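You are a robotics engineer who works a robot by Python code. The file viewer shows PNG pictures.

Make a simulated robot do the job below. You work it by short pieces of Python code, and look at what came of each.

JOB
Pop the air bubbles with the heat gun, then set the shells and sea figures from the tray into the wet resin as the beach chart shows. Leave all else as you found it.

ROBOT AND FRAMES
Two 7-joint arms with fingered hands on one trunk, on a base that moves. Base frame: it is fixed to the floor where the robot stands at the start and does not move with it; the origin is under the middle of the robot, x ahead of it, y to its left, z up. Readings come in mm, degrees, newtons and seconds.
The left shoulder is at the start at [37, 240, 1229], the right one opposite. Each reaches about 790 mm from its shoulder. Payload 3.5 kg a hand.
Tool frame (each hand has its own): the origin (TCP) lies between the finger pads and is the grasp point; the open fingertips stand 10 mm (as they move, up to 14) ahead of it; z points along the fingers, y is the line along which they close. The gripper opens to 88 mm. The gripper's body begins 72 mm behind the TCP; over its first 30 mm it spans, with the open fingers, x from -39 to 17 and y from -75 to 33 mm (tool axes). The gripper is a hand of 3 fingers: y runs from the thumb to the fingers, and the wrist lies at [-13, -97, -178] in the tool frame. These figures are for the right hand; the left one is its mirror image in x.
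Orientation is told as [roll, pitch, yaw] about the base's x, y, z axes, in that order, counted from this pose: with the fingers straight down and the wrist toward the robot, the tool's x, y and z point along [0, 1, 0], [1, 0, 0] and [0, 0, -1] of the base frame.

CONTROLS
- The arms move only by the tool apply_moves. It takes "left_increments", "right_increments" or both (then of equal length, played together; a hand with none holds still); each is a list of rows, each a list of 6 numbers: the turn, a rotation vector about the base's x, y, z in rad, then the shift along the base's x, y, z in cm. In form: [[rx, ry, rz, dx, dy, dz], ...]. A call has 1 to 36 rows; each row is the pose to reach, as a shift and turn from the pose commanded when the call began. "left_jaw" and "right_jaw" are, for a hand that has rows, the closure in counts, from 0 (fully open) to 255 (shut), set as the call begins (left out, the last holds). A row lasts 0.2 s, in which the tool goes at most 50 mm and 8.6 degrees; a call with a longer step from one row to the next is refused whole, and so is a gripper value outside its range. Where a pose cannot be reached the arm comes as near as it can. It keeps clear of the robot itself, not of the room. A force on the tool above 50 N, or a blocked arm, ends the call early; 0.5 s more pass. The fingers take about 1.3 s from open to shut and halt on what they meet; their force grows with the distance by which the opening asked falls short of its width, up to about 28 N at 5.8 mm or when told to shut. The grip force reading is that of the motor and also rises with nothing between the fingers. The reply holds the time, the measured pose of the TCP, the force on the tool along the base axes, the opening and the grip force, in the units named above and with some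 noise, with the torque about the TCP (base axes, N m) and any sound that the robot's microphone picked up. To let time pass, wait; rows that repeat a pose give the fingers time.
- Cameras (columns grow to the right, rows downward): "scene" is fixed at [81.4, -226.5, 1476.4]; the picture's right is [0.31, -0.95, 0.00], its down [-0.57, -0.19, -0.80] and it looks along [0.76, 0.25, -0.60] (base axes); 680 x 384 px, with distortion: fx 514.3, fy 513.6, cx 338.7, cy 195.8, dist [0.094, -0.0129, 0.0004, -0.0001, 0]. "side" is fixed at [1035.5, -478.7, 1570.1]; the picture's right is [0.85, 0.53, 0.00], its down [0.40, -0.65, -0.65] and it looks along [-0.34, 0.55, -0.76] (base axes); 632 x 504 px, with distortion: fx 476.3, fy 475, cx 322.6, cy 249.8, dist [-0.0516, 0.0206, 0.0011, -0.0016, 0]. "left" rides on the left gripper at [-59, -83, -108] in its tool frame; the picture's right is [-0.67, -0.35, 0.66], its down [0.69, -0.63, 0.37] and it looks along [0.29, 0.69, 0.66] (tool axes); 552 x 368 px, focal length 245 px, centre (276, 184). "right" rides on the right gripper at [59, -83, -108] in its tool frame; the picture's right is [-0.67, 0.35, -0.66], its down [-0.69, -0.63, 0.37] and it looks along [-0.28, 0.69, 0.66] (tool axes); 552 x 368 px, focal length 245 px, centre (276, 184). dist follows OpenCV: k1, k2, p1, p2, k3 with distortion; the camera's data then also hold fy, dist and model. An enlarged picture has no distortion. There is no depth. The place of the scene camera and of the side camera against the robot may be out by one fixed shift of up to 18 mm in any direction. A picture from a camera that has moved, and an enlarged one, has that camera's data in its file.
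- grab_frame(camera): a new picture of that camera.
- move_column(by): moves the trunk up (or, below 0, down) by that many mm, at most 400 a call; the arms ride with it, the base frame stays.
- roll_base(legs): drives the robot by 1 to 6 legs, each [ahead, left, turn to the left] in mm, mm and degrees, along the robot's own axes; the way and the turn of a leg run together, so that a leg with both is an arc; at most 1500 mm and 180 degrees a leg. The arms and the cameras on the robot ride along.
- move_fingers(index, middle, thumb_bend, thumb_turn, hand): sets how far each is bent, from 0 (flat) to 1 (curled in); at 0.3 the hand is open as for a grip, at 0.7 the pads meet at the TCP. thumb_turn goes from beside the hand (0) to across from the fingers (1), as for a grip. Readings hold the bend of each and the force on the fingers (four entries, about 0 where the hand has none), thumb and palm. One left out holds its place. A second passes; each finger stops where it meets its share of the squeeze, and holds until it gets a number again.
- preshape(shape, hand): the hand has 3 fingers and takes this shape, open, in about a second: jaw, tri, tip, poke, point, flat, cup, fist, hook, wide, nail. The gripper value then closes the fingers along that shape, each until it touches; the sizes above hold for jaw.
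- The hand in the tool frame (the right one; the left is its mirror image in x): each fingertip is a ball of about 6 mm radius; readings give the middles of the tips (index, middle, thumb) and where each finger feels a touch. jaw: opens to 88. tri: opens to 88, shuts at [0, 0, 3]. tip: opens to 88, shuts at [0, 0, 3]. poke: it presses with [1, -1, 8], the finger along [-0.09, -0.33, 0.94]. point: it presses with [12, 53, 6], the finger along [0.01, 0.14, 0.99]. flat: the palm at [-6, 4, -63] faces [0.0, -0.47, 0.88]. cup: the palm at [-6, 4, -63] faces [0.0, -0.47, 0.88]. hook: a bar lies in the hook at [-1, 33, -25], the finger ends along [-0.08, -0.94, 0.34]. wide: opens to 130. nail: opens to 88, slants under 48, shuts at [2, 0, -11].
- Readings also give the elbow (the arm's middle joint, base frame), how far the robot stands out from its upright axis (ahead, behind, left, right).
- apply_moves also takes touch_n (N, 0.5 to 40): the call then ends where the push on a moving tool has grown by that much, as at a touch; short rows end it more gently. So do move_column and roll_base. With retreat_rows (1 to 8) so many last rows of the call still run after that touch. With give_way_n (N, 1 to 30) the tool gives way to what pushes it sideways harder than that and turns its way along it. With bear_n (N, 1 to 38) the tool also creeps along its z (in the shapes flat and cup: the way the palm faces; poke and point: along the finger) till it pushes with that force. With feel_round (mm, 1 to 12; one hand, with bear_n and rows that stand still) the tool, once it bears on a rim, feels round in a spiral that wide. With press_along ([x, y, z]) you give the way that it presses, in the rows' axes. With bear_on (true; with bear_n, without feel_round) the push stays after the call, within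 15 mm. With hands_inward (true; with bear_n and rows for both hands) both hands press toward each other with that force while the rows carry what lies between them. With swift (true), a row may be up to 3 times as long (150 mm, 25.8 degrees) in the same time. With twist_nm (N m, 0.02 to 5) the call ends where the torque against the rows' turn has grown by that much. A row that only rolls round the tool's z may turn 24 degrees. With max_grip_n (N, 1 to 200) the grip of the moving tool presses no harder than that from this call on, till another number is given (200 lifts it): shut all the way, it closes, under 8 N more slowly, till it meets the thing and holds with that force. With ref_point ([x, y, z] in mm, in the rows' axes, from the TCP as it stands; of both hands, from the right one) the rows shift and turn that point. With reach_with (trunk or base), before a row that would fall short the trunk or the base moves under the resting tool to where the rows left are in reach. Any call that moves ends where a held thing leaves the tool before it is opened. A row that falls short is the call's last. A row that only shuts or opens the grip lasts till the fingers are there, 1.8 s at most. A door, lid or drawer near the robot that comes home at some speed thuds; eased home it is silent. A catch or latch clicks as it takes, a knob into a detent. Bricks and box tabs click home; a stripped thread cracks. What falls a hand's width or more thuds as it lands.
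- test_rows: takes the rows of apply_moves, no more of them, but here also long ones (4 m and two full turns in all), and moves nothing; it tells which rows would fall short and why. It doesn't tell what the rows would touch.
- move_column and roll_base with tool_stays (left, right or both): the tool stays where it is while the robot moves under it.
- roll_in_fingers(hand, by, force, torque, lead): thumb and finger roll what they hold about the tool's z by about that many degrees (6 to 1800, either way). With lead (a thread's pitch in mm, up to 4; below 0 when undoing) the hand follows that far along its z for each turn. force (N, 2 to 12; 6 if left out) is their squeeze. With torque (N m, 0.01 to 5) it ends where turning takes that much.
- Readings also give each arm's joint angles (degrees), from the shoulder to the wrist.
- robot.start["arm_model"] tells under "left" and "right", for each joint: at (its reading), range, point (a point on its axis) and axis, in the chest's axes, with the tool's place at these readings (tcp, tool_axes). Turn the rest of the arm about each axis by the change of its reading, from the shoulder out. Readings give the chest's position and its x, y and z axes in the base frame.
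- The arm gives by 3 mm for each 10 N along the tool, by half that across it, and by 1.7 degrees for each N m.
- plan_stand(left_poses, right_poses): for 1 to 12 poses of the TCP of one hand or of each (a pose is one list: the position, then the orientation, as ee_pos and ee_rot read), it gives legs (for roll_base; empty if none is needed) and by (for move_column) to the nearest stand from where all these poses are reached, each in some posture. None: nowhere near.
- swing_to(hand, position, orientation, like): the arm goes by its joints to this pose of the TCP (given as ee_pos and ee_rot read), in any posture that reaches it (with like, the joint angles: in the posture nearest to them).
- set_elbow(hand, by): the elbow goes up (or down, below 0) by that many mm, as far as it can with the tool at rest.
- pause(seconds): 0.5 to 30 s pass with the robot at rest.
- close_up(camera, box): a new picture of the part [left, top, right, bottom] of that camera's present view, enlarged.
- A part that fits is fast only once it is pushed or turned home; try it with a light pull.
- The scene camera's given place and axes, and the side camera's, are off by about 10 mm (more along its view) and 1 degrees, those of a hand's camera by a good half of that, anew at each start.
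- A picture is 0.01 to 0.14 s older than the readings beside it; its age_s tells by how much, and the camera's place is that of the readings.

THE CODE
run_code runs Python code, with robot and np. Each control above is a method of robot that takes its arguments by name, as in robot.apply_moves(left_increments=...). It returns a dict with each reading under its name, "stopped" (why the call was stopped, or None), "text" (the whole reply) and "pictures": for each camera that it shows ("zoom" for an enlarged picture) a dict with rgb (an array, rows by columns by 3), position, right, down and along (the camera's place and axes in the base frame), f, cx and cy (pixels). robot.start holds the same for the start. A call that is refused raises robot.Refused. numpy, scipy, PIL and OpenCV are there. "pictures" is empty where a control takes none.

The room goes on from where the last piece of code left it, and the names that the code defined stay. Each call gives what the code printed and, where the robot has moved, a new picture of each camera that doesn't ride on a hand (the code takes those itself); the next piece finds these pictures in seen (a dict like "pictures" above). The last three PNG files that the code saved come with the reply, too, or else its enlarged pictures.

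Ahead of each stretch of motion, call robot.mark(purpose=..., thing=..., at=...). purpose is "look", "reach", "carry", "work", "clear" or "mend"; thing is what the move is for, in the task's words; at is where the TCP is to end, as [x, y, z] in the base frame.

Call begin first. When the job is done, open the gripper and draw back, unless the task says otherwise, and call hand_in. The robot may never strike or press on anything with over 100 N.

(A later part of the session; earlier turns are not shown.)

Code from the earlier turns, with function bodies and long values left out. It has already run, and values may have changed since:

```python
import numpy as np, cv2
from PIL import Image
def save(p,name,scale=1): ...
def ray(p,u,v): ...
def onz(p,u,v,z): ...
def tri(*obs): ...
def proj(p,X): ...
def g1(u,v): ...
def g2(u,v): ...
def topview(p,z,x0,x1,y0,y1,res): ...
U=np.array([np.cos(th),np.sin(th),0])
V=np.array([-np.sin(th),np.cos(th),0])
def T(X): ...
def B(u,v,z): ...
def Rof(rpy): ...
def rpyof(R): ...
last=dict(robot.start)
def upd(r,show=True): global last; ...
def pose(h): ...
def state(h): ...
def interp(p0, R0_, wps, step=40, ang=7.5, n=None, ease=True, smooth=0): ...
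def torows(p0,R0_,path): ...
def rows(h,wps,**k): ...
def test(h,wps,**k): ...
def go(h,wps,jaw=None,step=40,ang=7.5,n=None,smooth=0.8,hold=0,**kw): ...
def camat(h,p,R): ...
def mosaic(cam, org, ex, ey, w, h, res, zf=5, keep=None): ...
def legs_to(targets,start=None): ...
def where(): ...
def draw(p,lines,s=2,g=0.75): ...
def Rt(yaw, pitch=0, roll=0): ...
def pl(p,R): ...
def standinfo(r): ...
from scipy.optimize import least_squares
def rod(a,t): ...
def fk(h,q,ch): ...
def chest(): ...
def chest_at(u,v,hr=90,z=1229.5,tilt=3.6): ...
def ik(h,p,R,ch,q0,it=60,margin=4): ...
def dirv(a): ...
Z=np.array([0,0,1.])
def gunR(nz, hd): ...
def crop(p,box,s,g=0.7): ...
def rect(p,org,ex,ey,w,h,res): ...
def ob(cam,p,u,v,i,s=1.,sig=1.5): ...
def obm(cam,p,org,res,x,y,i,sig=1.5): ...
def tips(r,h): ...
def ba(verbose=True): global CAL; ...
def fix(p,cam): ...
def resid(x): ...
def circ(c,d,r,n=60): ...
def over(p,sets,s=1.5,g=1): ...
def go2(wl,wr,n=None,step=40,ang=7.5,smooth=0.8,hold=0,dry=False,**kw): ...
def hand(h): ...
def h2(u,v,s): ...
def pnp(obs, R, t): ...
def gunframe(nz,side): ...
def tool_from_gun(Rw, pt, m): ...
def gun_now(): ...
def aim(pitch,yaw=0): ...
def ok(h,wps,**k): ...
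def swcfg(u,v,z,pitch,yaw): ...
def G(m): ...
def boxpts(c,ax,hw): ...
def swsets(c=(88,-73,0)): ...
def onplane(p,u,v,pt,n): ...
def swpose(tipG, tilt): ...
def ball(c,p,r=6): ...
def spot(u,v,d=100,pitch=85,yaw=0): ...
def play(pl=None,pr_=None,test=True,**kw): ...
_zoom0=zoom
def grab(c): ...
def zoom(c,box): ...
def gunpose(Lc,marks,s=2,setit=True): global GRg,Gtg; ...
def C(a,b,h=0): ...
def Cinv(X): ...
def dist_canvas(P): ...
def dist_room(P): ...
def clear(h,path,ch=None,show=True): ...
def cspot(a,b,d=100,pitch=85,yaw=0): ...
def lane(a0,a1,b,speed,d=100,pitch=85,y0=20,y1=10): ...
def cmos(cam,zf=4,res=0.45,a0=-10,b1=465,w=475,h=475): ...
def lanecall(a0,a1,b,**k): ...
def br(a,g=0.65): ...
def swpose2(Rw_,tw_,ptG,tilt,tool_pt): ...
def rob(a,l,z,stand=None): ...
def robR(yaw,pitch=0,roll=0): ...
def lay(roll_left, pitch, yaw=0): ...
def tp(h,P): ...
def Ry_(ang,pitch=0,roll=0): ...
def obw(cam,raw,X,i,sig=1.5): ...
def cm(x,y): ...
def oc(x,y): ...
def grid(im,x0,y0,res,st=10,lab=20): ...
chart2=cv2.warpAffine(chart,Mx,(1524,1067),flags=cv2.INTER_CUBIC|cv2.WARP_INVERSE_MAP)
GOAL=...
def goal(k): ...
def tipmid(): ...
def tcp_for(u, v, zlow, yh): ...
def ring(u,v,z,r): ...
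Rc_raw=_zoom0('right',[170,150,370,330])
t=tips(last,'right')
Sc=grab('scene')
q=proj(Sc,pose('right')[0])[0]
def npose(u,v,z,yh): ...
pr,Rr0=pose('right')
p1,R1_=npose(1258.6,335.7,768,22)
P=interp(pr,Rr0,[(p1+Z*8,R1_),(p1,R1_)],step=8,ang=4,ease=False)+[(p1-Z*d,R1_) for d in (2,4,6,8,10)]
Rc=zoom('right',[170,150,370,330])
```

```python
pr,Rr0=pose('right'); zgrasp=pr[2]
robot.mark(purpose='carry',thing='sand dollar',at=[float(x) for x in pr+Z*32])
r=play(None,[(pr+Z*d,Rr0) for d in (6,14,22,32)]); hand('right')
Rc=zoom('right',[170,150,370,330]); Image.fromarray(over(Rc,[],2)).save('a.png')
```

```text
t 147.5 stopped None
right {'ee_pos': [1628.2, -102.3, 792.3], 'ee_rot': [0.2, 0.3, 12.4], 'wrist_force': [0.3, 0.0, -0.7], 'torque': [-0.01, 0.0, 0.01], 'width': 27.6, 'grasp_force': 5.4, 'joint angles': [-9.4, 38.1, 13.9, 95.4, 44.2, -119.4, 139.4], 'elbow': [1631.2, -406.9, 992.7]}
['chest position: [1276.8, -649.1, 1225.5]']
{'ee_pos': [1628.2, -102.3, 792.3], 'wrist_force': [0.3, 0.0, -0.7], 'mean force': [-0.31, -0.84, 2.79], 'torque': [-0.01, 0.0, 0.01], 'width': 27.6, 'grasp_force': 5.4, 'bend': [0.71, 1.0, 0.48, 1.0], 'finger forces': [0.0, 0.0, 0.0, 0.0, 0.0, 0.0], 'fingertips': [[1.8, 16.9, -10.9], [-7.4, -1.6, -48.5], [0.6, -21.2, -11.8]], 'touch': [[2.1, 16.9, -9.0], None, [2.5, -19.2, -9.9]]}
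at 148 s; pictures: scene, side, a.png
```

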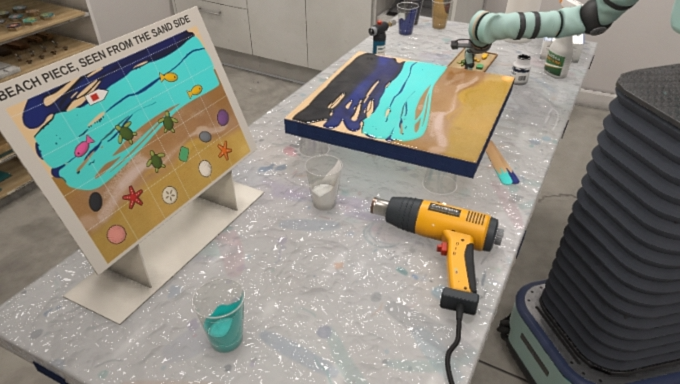

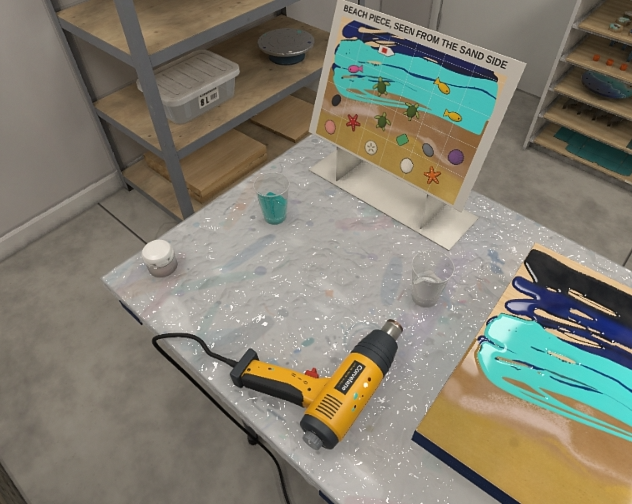

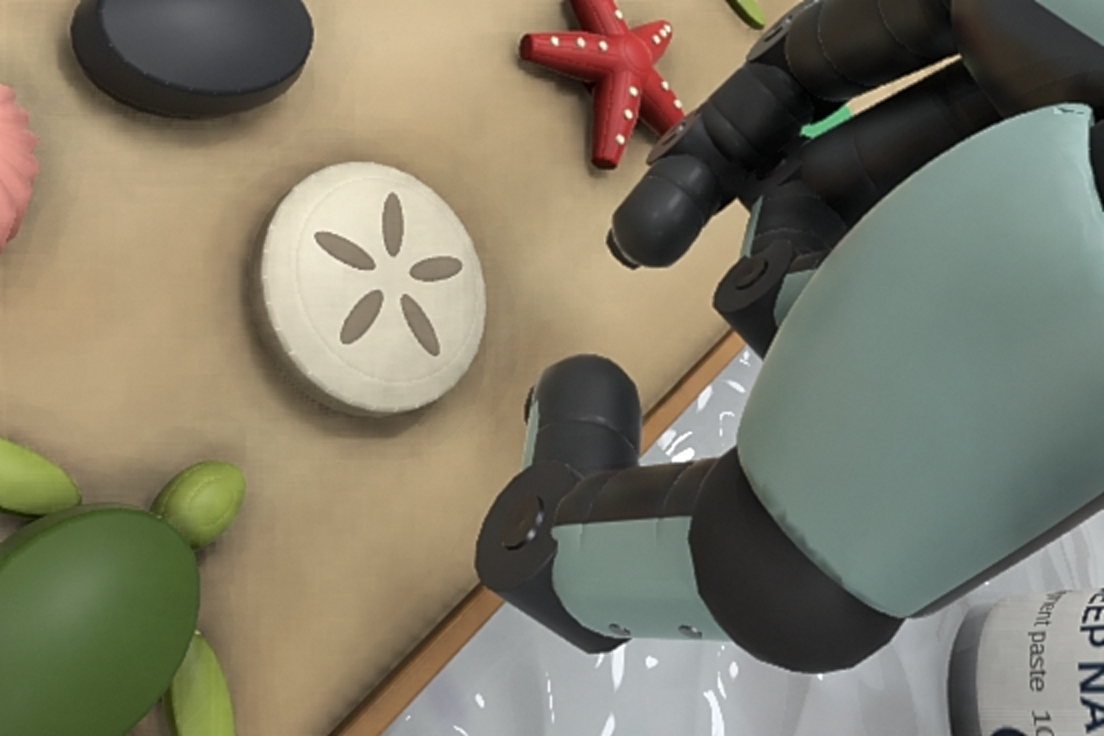

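```python
Rd_raw=_zoom0('right',[175,175,295,255]); Rd=fix(Rd_raw,'right'); Image.fromarray(over(Rd,[],2,0.8)).save('a.png')
Image.fromarray(grid(mosaic('right',B(1215,390,769),U,-V,90,80,0.1,zf=3),1215,390,0.1)).save('b.png'); print(T(Rd['position']))
```

```text
[1162.4  356.5  891.2]
at 148 s; pictures: a.png, b.png
```

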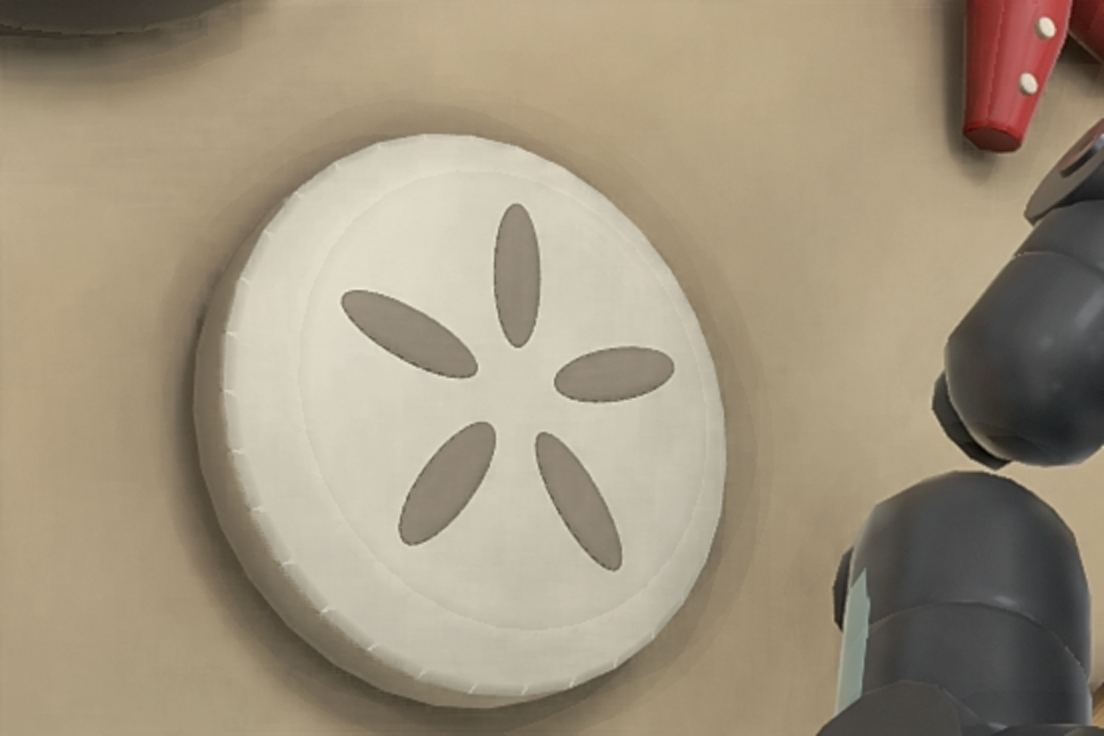

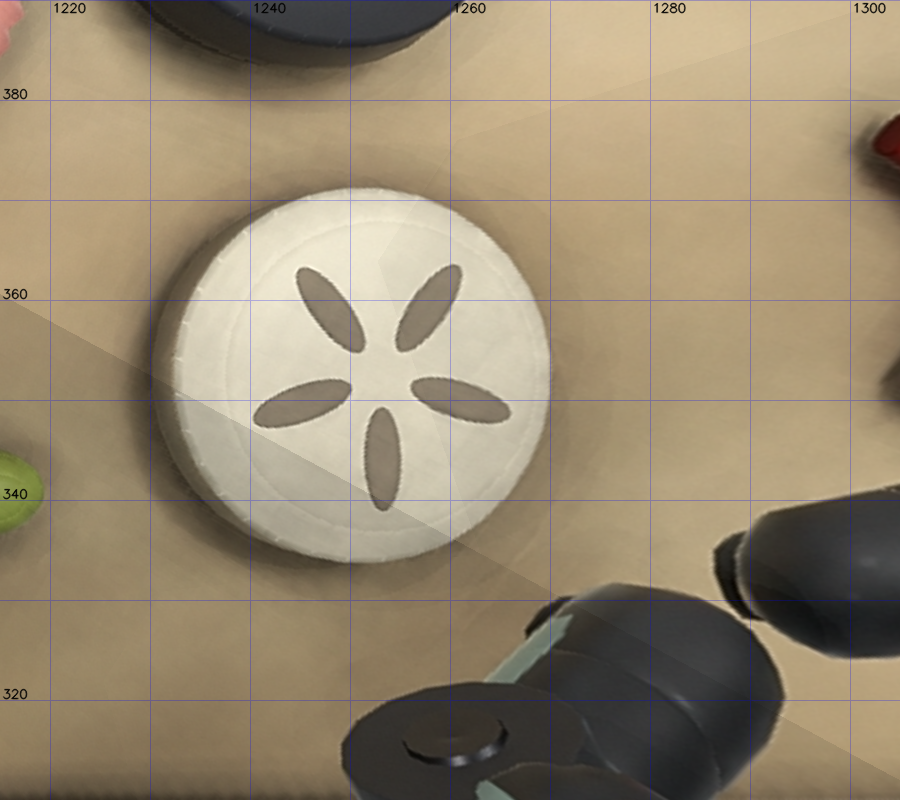

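```python
ZF=765.5
pr,Rr0=pose('right'); Rc=zoom('right',[170,150,370,330])
def intool(pic,u,v,zt,s=2):
    pr,Rr0=pose('right'); return Rr0.T@(onplane(pic,*h2(u,v,s),pr+Rr0[:,2]*zt,Rr0[:,2])-pr)
for n,a,b,z in [('open',(690,163),(548,500),-10.6),('on disc',(684,182),(572,440),-11.2),('now',(655,222),(586,405),-11.3)]:
    A,Bq=intool(Rc,*a,z),intool(Rc,*b,z); print(n,A,Bq,(A+Bq)/2)
print('disc then',intool(Rc,619,289,-3.7-7))
print('disc now',T(onz(Rd,*h2(515,386,2),ZF+7)))
pts=[onz(Rd,*h2(*uv,2),ZF+4.3) for uv in [(225,392),(242,282),(298,196),(440,134),(560,170),(672,275),(725,440),(700,560),(615,665),(495,695),(370,647),(287,563)]]
pts=np.array([T(p) for p in pts]); s=least_squares(lambda x:np.hypot(pts[:,0]-x[0],pts[:,1]-x[1])-x[2],[1250,350,19]); print(s.x,s.fun)
```

```text
open [ -1.   27.4 -10.6] [ -0.5 -31.1 -10.6] [ -0.7  -1.9 -10.6]
on disc [ -0.9  22.5 -11.2] [ -0.  -23.7 -11.2] [ -0.5  -0.6 -11.2]
now [  1.1  11.8 -11.3] [  0.1 -18.9 -11.3] [  0.6  -3.5 -11.3]
disc then [  1.8  -1.4 -10.7]
disc now [1250.6  352.8  772.5]
[1250.6  352.5   18.5] [ 0.1 -0.  -0.1  0.1 -0.1  0.1  0.1 -0.2  0.   0.2 -0.  -0.1]
at 148 s; pictures: 482_zoom.png
```

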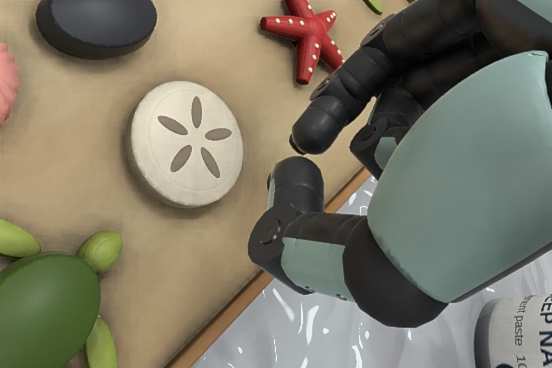

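```python
PM=np.array([-0.5,-1.2,0])
def npose(u,v,z,yh):
    R=Ry_(yh); return B(u,v,z)-R@PM,R
pr,Rr0=pose('right'); p1,R1_=npose(1250.6,352.6,766.5,50)
robot.mark(purpose='mend',thing='sand dollar',at=[float(x) for x in p1-Z*4])
P=interp(pr,Rr0,[(p1+Z*16,R1_),(p1,R1_)],step=7,ang=6,ease=False); clear('right',P)
r=play(None,P,right_jaw=121); hand('right'); print(T(pose('right')[0]))
def toolview(h,w=80,hh=90,res=0.1,marks=True):
    # picture of the plane h above the tray floor, in tool axes: up is tool y, left is tool x
    pr,Rr0=pose('right'); c=pr+Rr0@PM; c[2]=h; ex=-Rr0[:,0]; ey=-Rr0[:,1]; ex=ex-Z*ex[2]; ey=ey-Z*ey[2]
    z=zoom('right',[190,140,370,320]); im=rect(z,c-ex*w/2-ey*hh/2,ex,ey,w,hh,res); return grid(im,-w/2,hh/2,res,st=5,lab=10)
Image.fromarray(toolview(ZF+4.3)).save('a.png')
Rc=zoom('right',[170,150,370,330]); Image.fromarray(over(Rc,[],2)).save('b.png')
```

```text
right {'wrist': (60, 'canvas', 6), 'flange': (65, 'canvas', 0), 'cam': (21, 'canvas', 6), 'knuckles': (50, 'table', 6), 'forearm(low elbow)': (32, 'canvas', 6), 'elbow(low)': (93, 'spray', 0)}
t 150.4 stopped None
right {'ee_pos': [1621.9, -84.0, 765.5], 'ee_rot': [-0.4, -0.4, 40.1], 'wrist_force': [0.0, 0.3, -0.4], 'torque': [-0.02, -0.02, 0.01], 'width': 47.4, 'grasp_force': 0.0, 'joint angles': [-14.8, 48.4, 2.6, 93.4, 35.9, -87.5, 115.9], 'elbow': [1676.4, -402.3, 1029.2]}
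['chest position: [1277.0, -649.2, 1226.0]']
{'ee_pos': [1621.9, -84.0, 765.5], 'wrist_force': [0.0, 0.3, -0.4], 'mean force': [-0.31, -0.84, 2.79], 'torque': [-0.02, -0.02, 0.01], 'width': 47.4, 'grasp_force': 0.0, 'bend': [0.56, 0.93, 0.38, 1.0], 'finger forces': [0.0, 0.0, 0.0, 0.0, 0.0, 0.1], 'fingertips': [[0.4, 29.5, -9.5], [-8.1, -2.2, -39.0], [-0.3, -30.0, -10.6]], 'touch': [[2.1, 16.9, -9.0], None, [2.5, -19.2, -9.9]]}
[1250.6  353.1  765.5]
at 150 s; pictures: scene, side, a.png, b.png
```

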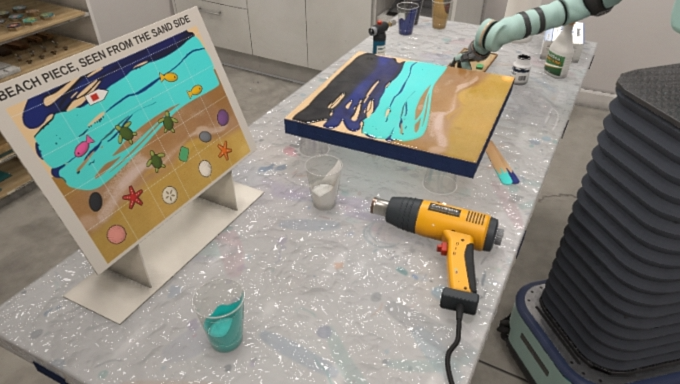

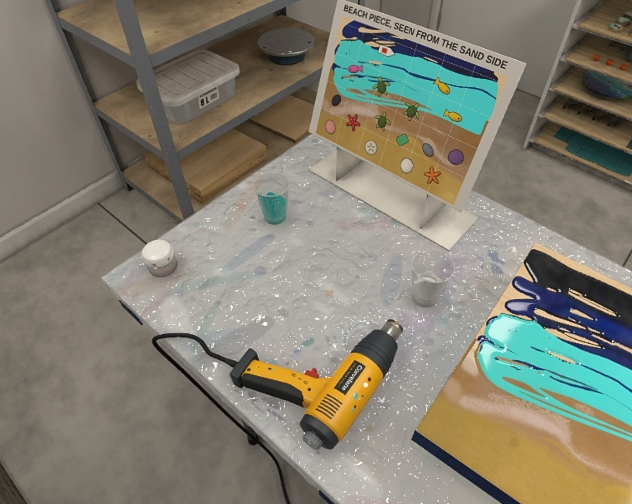

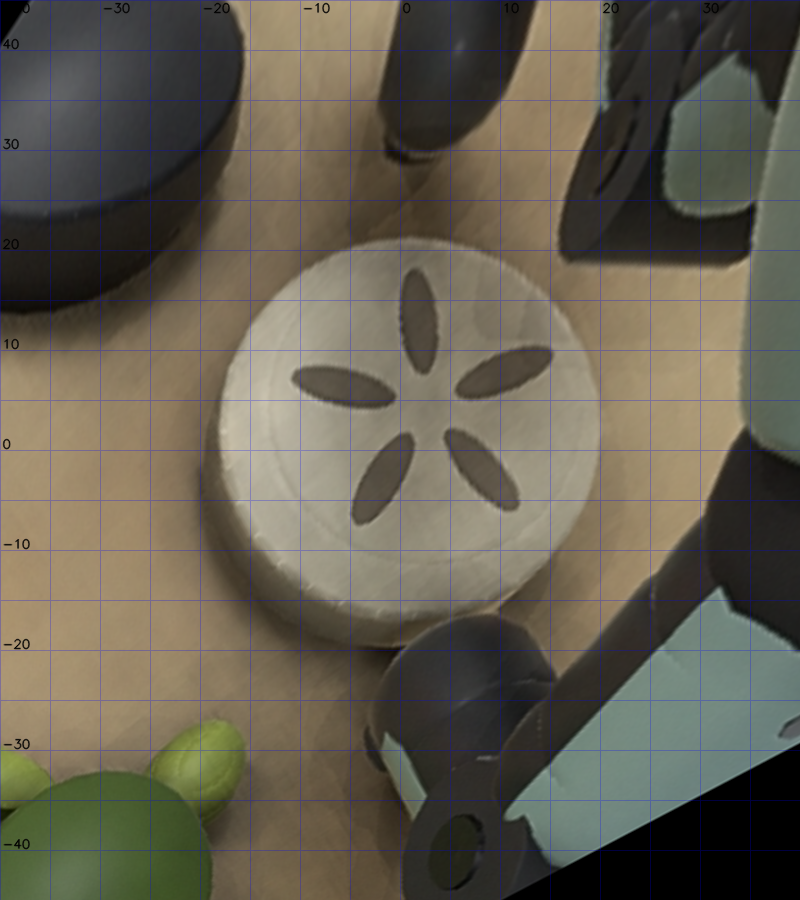

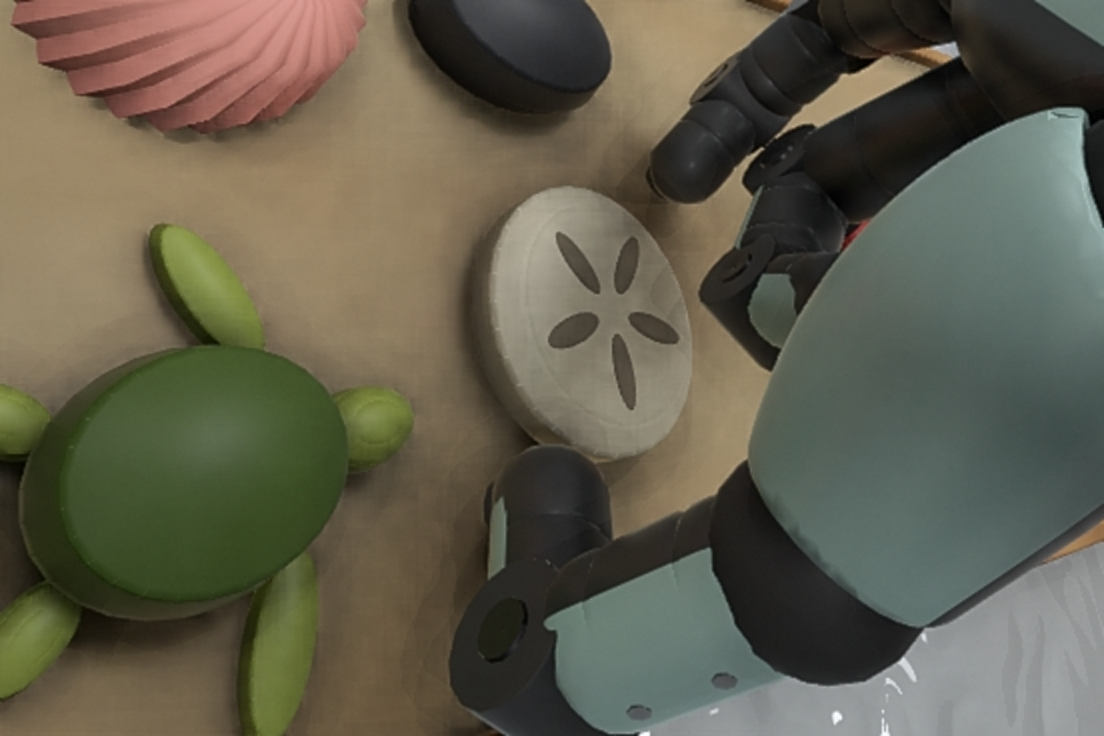

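```python
pr,Rr0=pose('right')
r=play(None,[(pr-Z*2.5+Rr0[:,1]*0.5,Rr0),(pr-Z*4.5+Rr0[:,1]*0.5,Rr0)]); hand('right')
r=upd(robot.apply_moves(right_increments=[[0]*6]*3,right_jaw=255,max_grip_n=2,bear_n=3)); hand('right')
Image.fromarray(toolview(ZF+4.3)).save('a.png')
if max(last['right_finger forces'][0],last['right_finger forces'][4])>1 and last['right_grasp_force']>1:
    pr,Rr0=pose('right'); robot.mark(purpose='carry',thing='sand dollar',at=[float(x) for x in pr+Z*14])
    r=play(None,[(pr+Z*d,Rr0) for d in (6,14)]); hand('right')
    Rc=zoom('right',[170,150,370,330]); Image.fromarray(over(Rc,[],2)).save('b.png')
```

```text
t 151.1 stopped None
right {'ee_pos': [1622.4, -82.7, 762.2], 'ee_rot': [-0.2, -0.4, 40.1], 'wrist_force': [0.5, 0.4, 1.3], 'torque': [-0.04, 0.0, -0.01], 'width': 47.4, 'grasp_force': 0.1, 'joint angles': [-14.4, 48.1, 2.3, 92.5, 35.4, -86.7, 115.6], 'elbow': [1670.7, -402.5, 1030.5]}
['chest position: [1277.4, -650.5, 1226.3]']
{'ee_pos': [1622.4, -82.7, 762.2], 'wrist_force': [0.5, 0.4, 1.3], 'mean force': [-0.31, -0.84, 2.79], 'torque': [-0.04, 0.0, -0.01], 'width': 47.4, 'grasp_force': 0.1, 'bend': [0.56, 0.93, 0.38, 1.0], 'finger forces': [0.1, 0.0, 0.0, 0.0, 1.4, 0.0], 'fingertips': [[0.4, 29.5, -9.5], [-8.1, -2.2, -39.0], [-0.3, -30.0, -10.6]], 'touch': [None, None, [-2.3, -26.3, -4.2]]}
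t 152.6 stopped None
{'ee_pos': [1621.8, -83.7, 762.4], 'wrist_force': [-0.1, -0.6, 3.3], 'mean force': [0.23, -0.28, 2.35], 'torque': [0.01, 0.05, -0.03], 'width': 33.5, 'grasp_force': 2.2, 'bend': [0.66, 0.95, 0.42, 1.0], 'finger forces': [2.3, 0.0, 0.0, 0.0, 4.3, 0.0], 'fingertips': [[1.2, 21.7, -11.3], [-7.0, -3.1, -42.3], [0.9, -24.9, -11.6]], 'touch': [[2.6, 17.4, -10.1], None, [-0.6, -19.9, -6.9]]}
t 153.3 stopped None
right {'ee_pos': [1623.3, -84.4, 773.9], 'ee_rot': [-0.2, -0.3, 40.2], 'wrist_force': [0.0, 0.3, 0.6], 'torque': [0.02, 0.02, -0.03], 'width': 32.9, 'grasp_force': 2.0, 'joint angles': [-15.3, 48.6, 3.7, 94.6, 36.9, -88.7, 115.7], 'elbow': [1674.7, -404.0, 1031.9]}
['chest position: [1277.4, -650.7, 1225.0]']
{'ee_pos': [1623.3, -84.4, 773.9], 'wrist_force': [0.0, 0.3, 0.6], 'mean force': [0.23, -0.28, 2.35], 'torque': [0.02, 0.02, -0.03], 'width': 32.9, 'grasp_force': 2.0, 'bend': [0.66, 0.95, 0.42, 1.0], 'finger forces': [1.9, 0.0, 0.0, 0.0, 1.7, 0.0], 'fingertips': [[1.2, 21.7, -11.3], [-7.0, -3.1, -42.3], [0.9, -24.9, -11.6]], 'touch': [[1.0, 17.1, -10.5], None, [0.1, -19.4, -10.0]]}
at 153 s; pictures: scene, side, a.png, b.png
```

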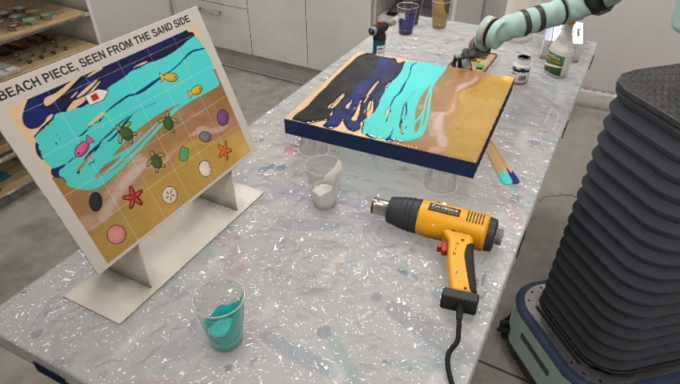

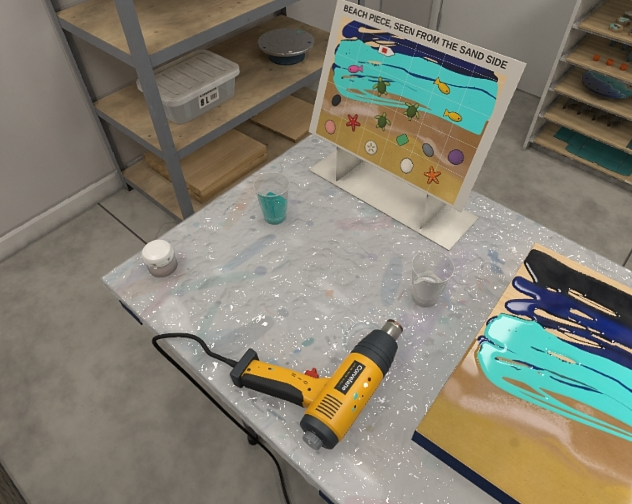

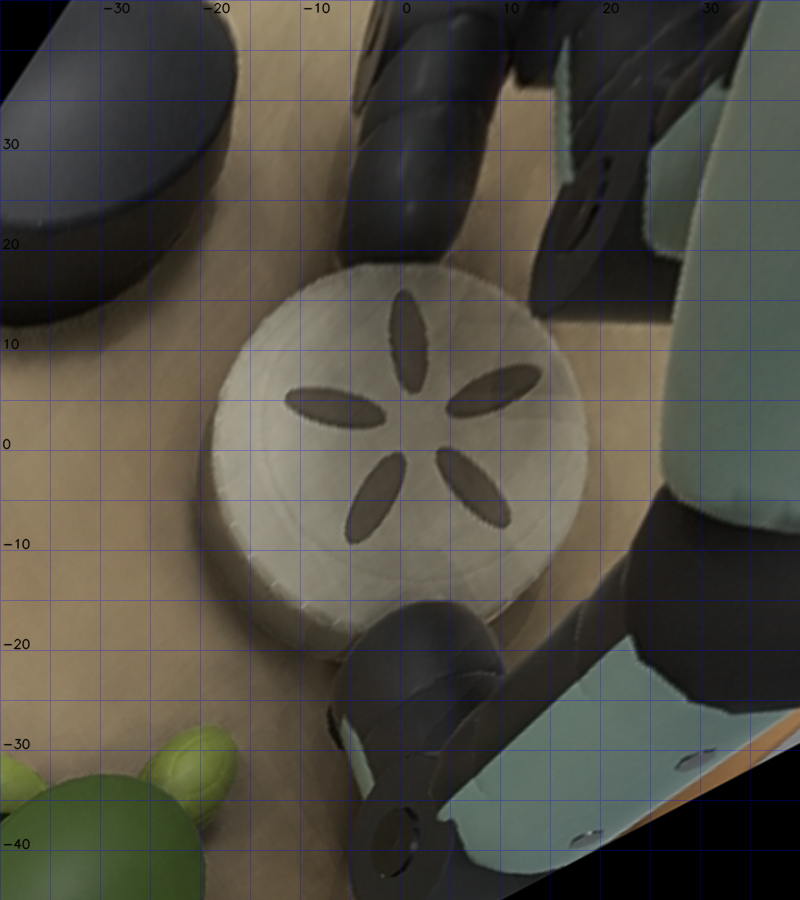

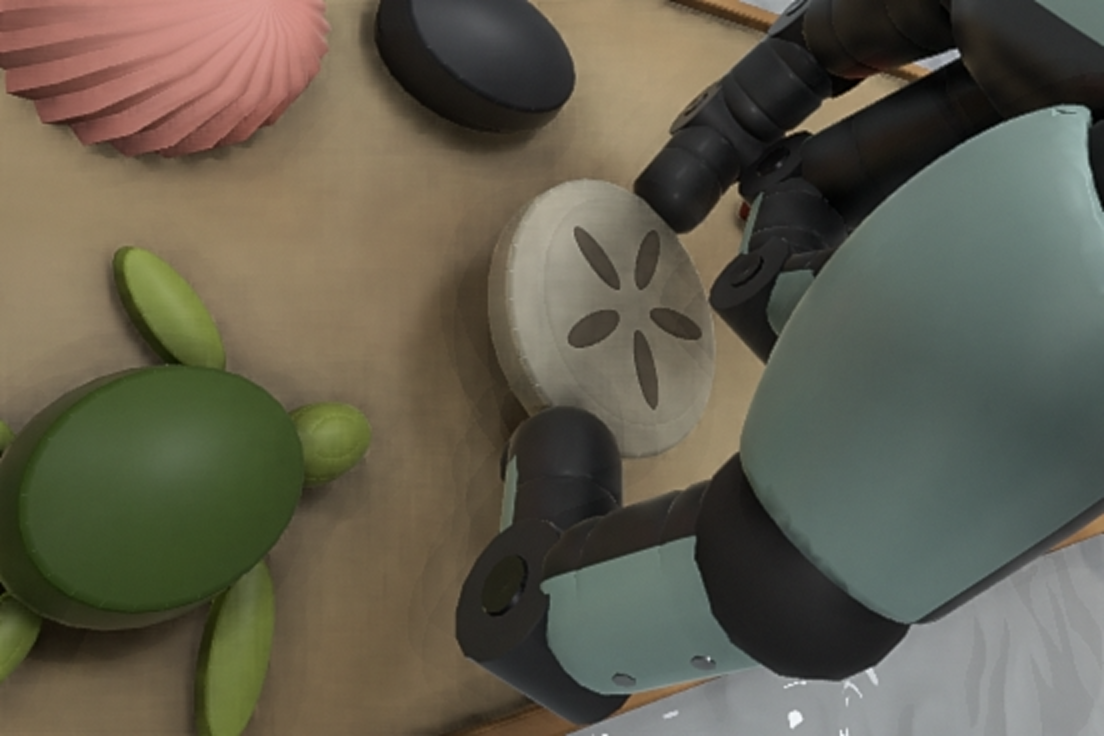

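```python
import inspect
for k in GOAL: print(k, GOAL[k], np.round(goal(k),1))
print(PM)
```

```text
dollar (187.8, 36.2, 36) [853.5 189.1  40. ]
rstar (112.2, 78.8, 4.4) [775.1 226.3   8.4]
ostar (378, 41.9, -26) [1042.8  208.1  -22. ]
pink (43.8, 37.1, 112) [709.7 180.  116. ]
white (302.7, 36.2, 90) [968.1 197.1  94. ]
purple (416.7, 112.4, 40) [1076.5  281.1   44. ]
bpeb (43.2, 113.6, 62) [703.8 256.2  66. ]
gpeb (342.9, 98.3, -30) [1003.9  261.9  -26. ]
glass (268.2, 93.2, 47) [929.7 251.6  51. ]
T3 (198, 113.3, 90) [858.3 266.7  94. ]
T1 (168.6, 193.7, 121) [823.3 344.9 125. ]
T2 (267.9, 168.5, 63) [924.1 326.7  67. ]
Y1 (328.5, 248.6, -21) [979.  410.8 -17. ]
Y2 (378.6, 198.5, 0) [1032.5  364.3    4. ]
pfish (73.5, 208.7, 200) [727.4 353.2 204. ]
boat (147.6, 278.6, 0) [796.5 428.1   4. ]
[-0.5 -1.2  0. ]
at 153 s; pictures: none, as the robot has not moved
```

```python
hand('right')
Image.fromarray(chart2 if isinstance(chart2,np.ndarray) else np.array(chart2)).save('a.png')
Image.fromarray(cmos('side')).save('b.png')
p=grab('right'); save(p,'c.png',2)
print(np.array(chart2).shape)
```

```text
{'ee_pos': [1623.3, -84.4, 773.9], 'wrist_force': [0.0, 0.3, 0.6], 'mean force': [0.23, -0.28, 2.35], 'torque': [0.02, 0.02, -0.03], 'width': 32.9, 'grasp_force': 2.0, 'bend': [0.66, 0.95, 0.42, 1.0], 'finger forces': [1.9, 0.0, 0.0, 0.0, 1.7, 0.0], 'fingertips': [[1.2, 21.7, -11.3], [-7.0, -3.1, -42.3], [0.9, -24.9, -11.6]], 'touch': [[1.0, 17.1, -10.5], None, [0.1, -19.4, -10.0]]}
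(1067, 1524, 3)
at 153 s; pictures: a.png, b.png, c.png
```

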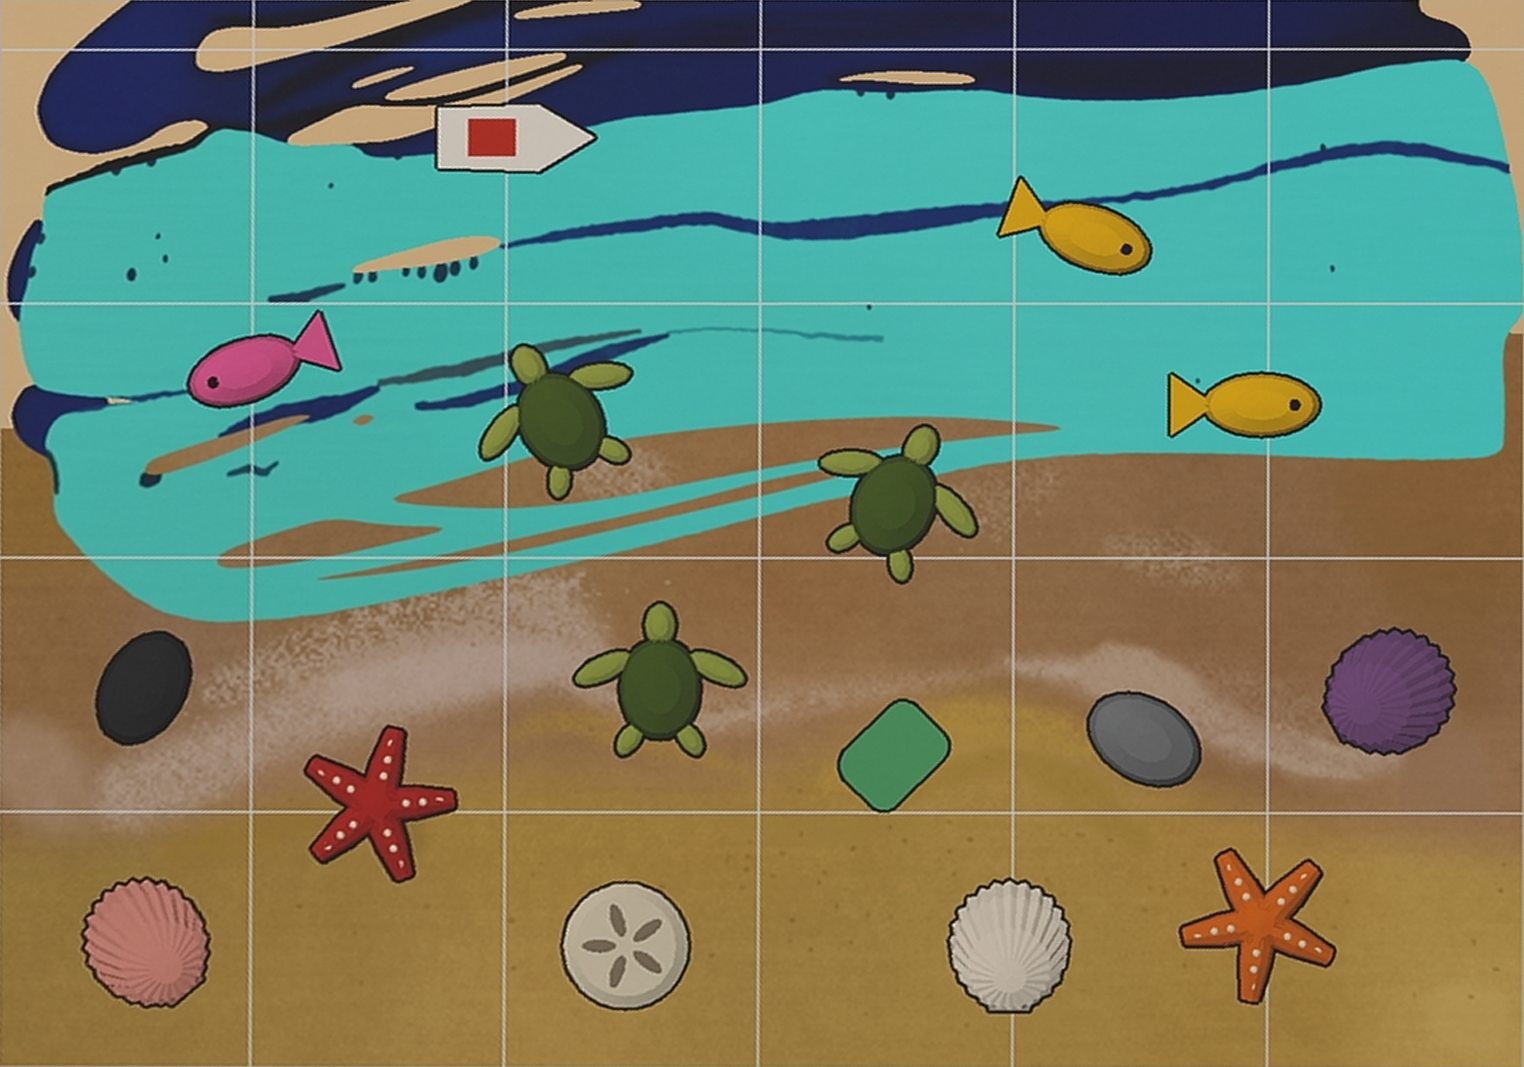

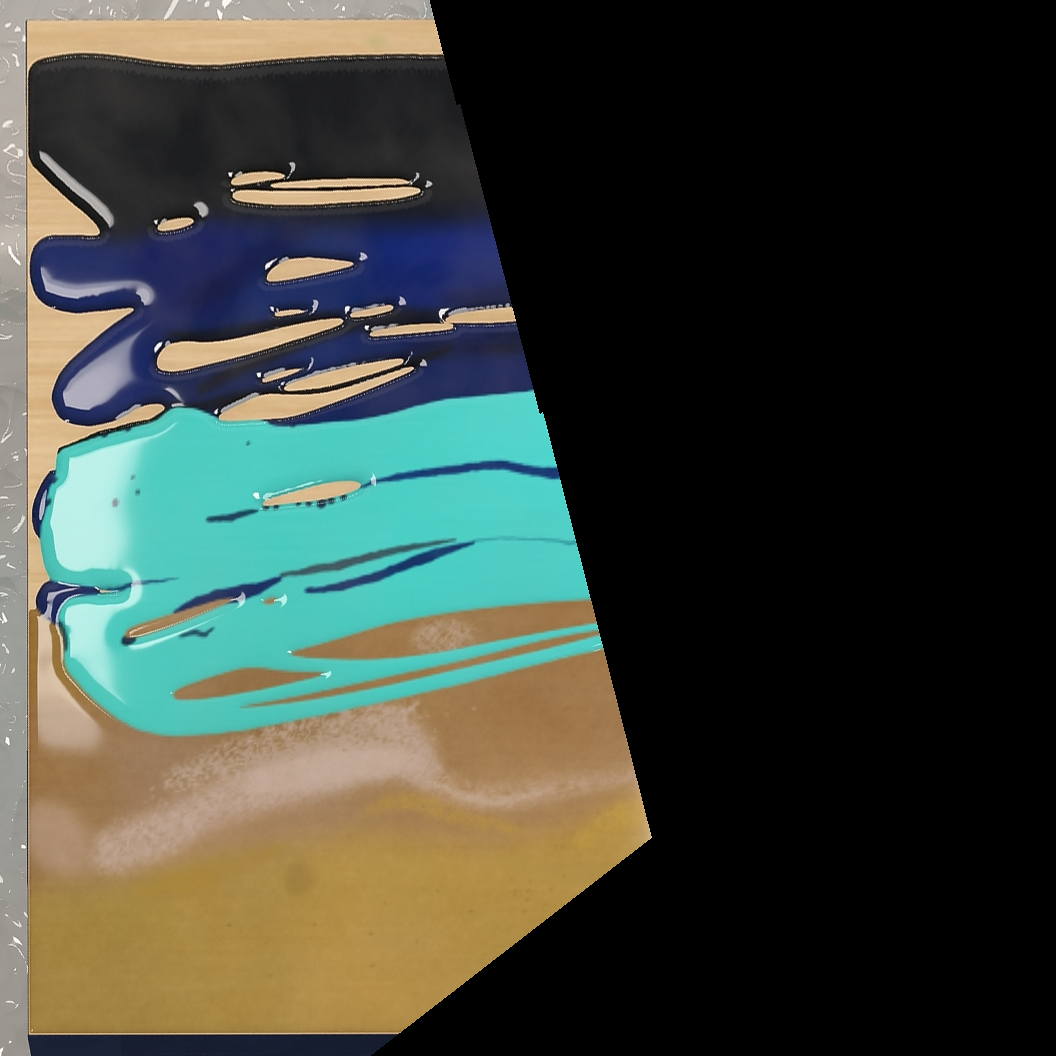

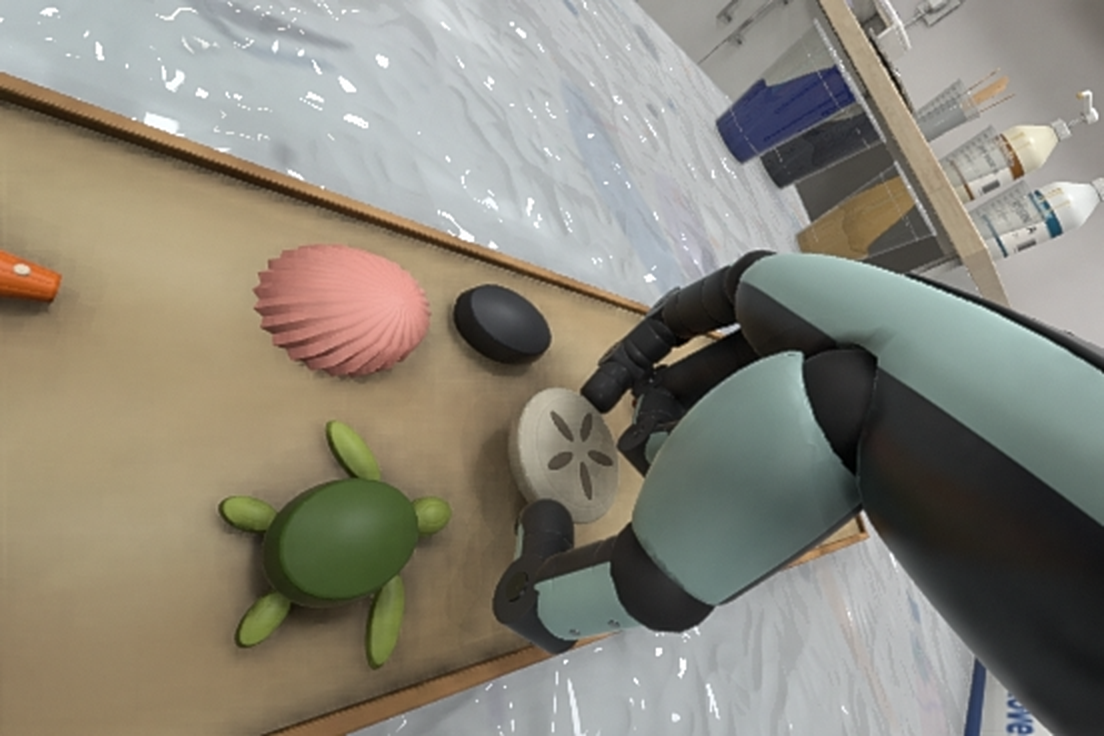

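```python
p0,R0=pose('right'); print(T(p0))
g=goal('dollar')
u0,v0,z0=T(p0+R0@PM)
wps=[npose(u0,v0,800,50),npose(u0-10,v0-10,915,62),npose(1130,290,935,80),npose(g[0]+30,g[1]+10,915,104),npose(g[0],g[1],892,107)]
P=interp(p0,R0,wps,step=40,smooth=0.8)
print(len(P),tp('right',P)); clear('right',P)
save(grab('scene'),'a.png',2)
toolview(776+5).save('b.png') if hasattr(toolview(781),'save') else Image.fromarray(toolview(781)).save('b.png')
```

```text
[1252.1  352.9  773.9]
16 every row is in reach
right {'wrist': (81, 'canvas', 0), 'flange': (76, 'canvas', 0), 'cam': (34, 'canvas', 0), 'knuckles': (65, 'canvas', 15), 'forearm(low elbow)': (47, 'canvas', 0), 'elbow(low)': (72, 'spray', 4)}
at 153 s; pictures: scene, side, a.png, b.png
```

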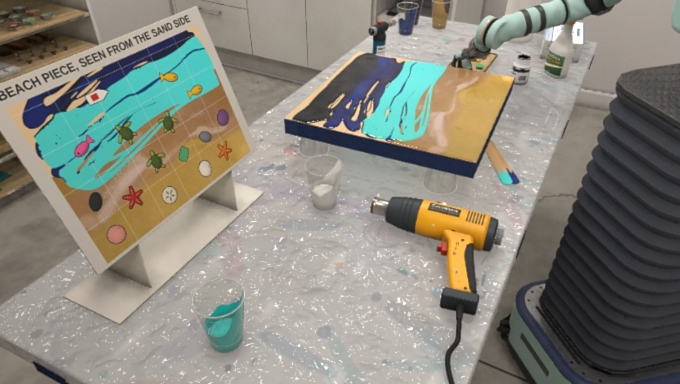

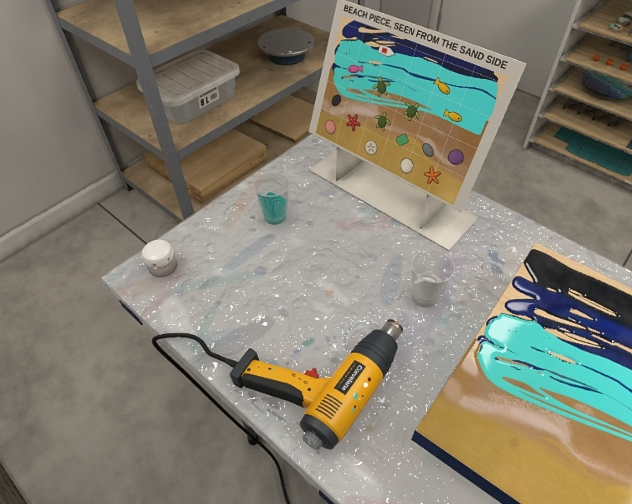

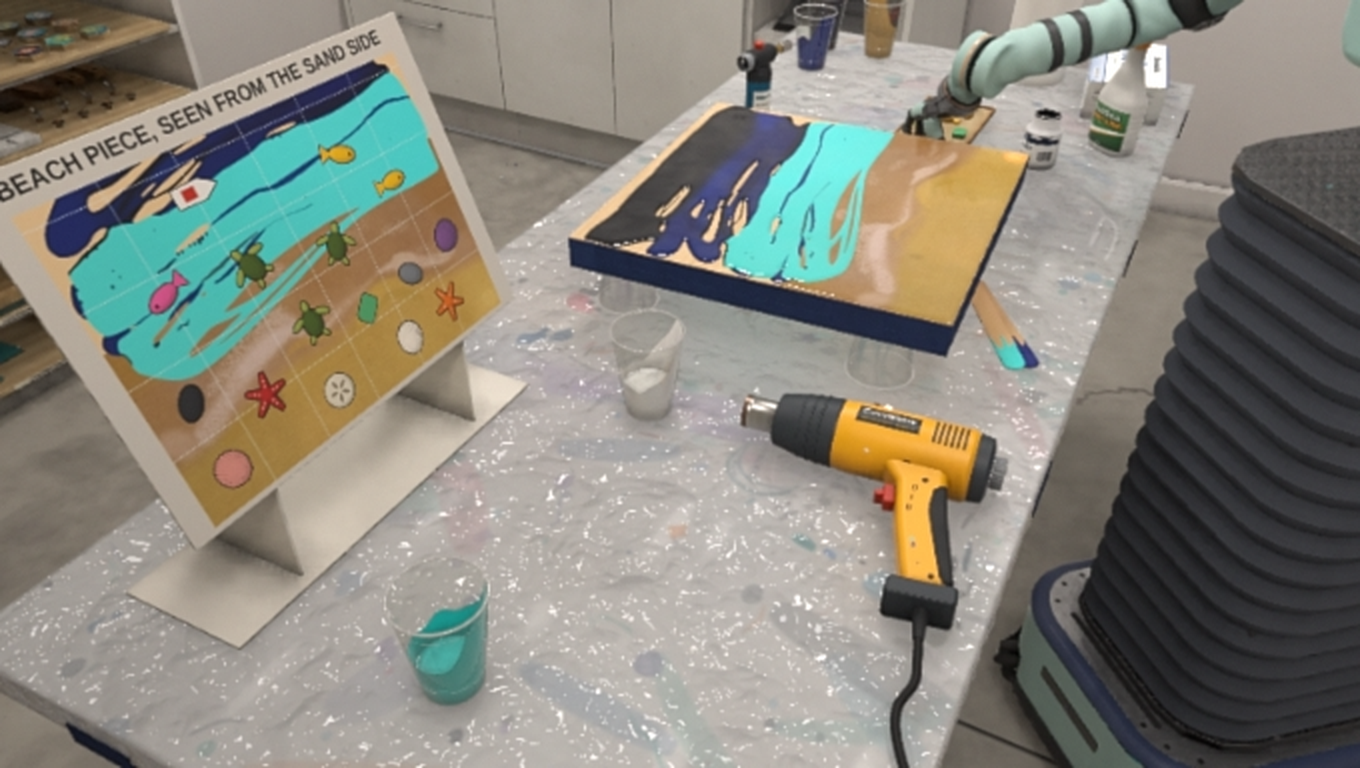

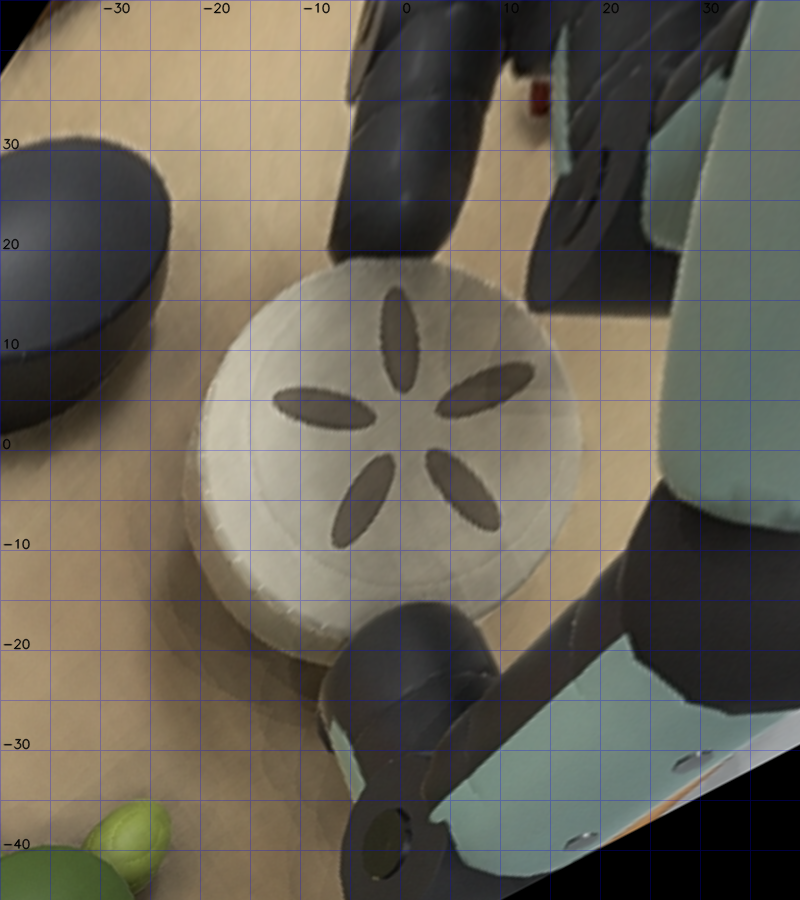

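```python
wps=[npose(u0,v0,800,50),npose(u0-10,v0-10,915,62),npose(1130,290,935,80),npose(g[0]+30,g[1]+10,915,105),npose(g[0],g[1],890,108)]
P=interp(p0,R0,wps,step=32,smooth=0.9)
robot.mark(purpose='carry',thing='sand dollar',at=[round(float(x)) for x in npose(g[0],g[1],874,108)[0]])
r=play(None,P); hand('right')
p=grab('right'); save(p,'a.png',2)
uv=proj(grab('side'),np.array([B(g[0],g[1],880)]))[0]; print(uv)
uv2=proj(grab('scene'),np.array([B(g[0],g[1],880)]))[0]; print(uv2)
save(zoom('side',[uv[0]-50,min(uv[1]-40,424),uv[0]+50,min(uv[1]+40,504)]),'b.png',1.5)
save(zoom('scene',[uv2[0]-57,uv2[1]-32,uv2[0]+57,uv2[1]+32]),'c.png',1.5)
```

```text
t 156.9 stopped stopped in row 16 (right hand): the held thing left the tool; the commanded pose is now the measured one
right {'ee_pos': [1313.8, -154.9, 921.9], 'ee_rot': [-0.2, -0.4, 87.3], 'wrist_force': [-0.6, -0.4, 0.3], 'torque': [0.0, 0.05, -0.01], 'width': 22.1, 'grasp_force': 0.1, 'joint angles': [11.8, 47.6, -21.3, 132.6, 60.3, -131.1, 122.2], 'elbow': [1590.0, -305.7, 1020.4]}
['chest position: [1277.9, -649.6, 1224.8]']
{'ee_pos': [1313.8, -154.9, 921.9], 'wrist_force': [-0.6, -0.4, 0.3], 'mean force': [0.23, -0.28, 2.35], 'torque': [0.0, 0.05, -0.01], 'width': 22.1, 'grasp_force': 0.1, 'bend': [0.72, 0.93, 0.5, 1.0], 'finger forces': [0.1, 0.0, 0.1, 0.0, 0.0, 0.0], 'fingertips': [[1.8, 13.9, -9.8], [-7.6, -3.0, -40.3], [1.3, -18.9, -11.4]], 'touch': [[1.0, 17.1, -10.5], None, [0.1, -19.4, -10.0]]}
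[552.7 490.2]
[479.5 114.9]
at 158 s; pictures: scene, side, a.png, b.png, c.png
```

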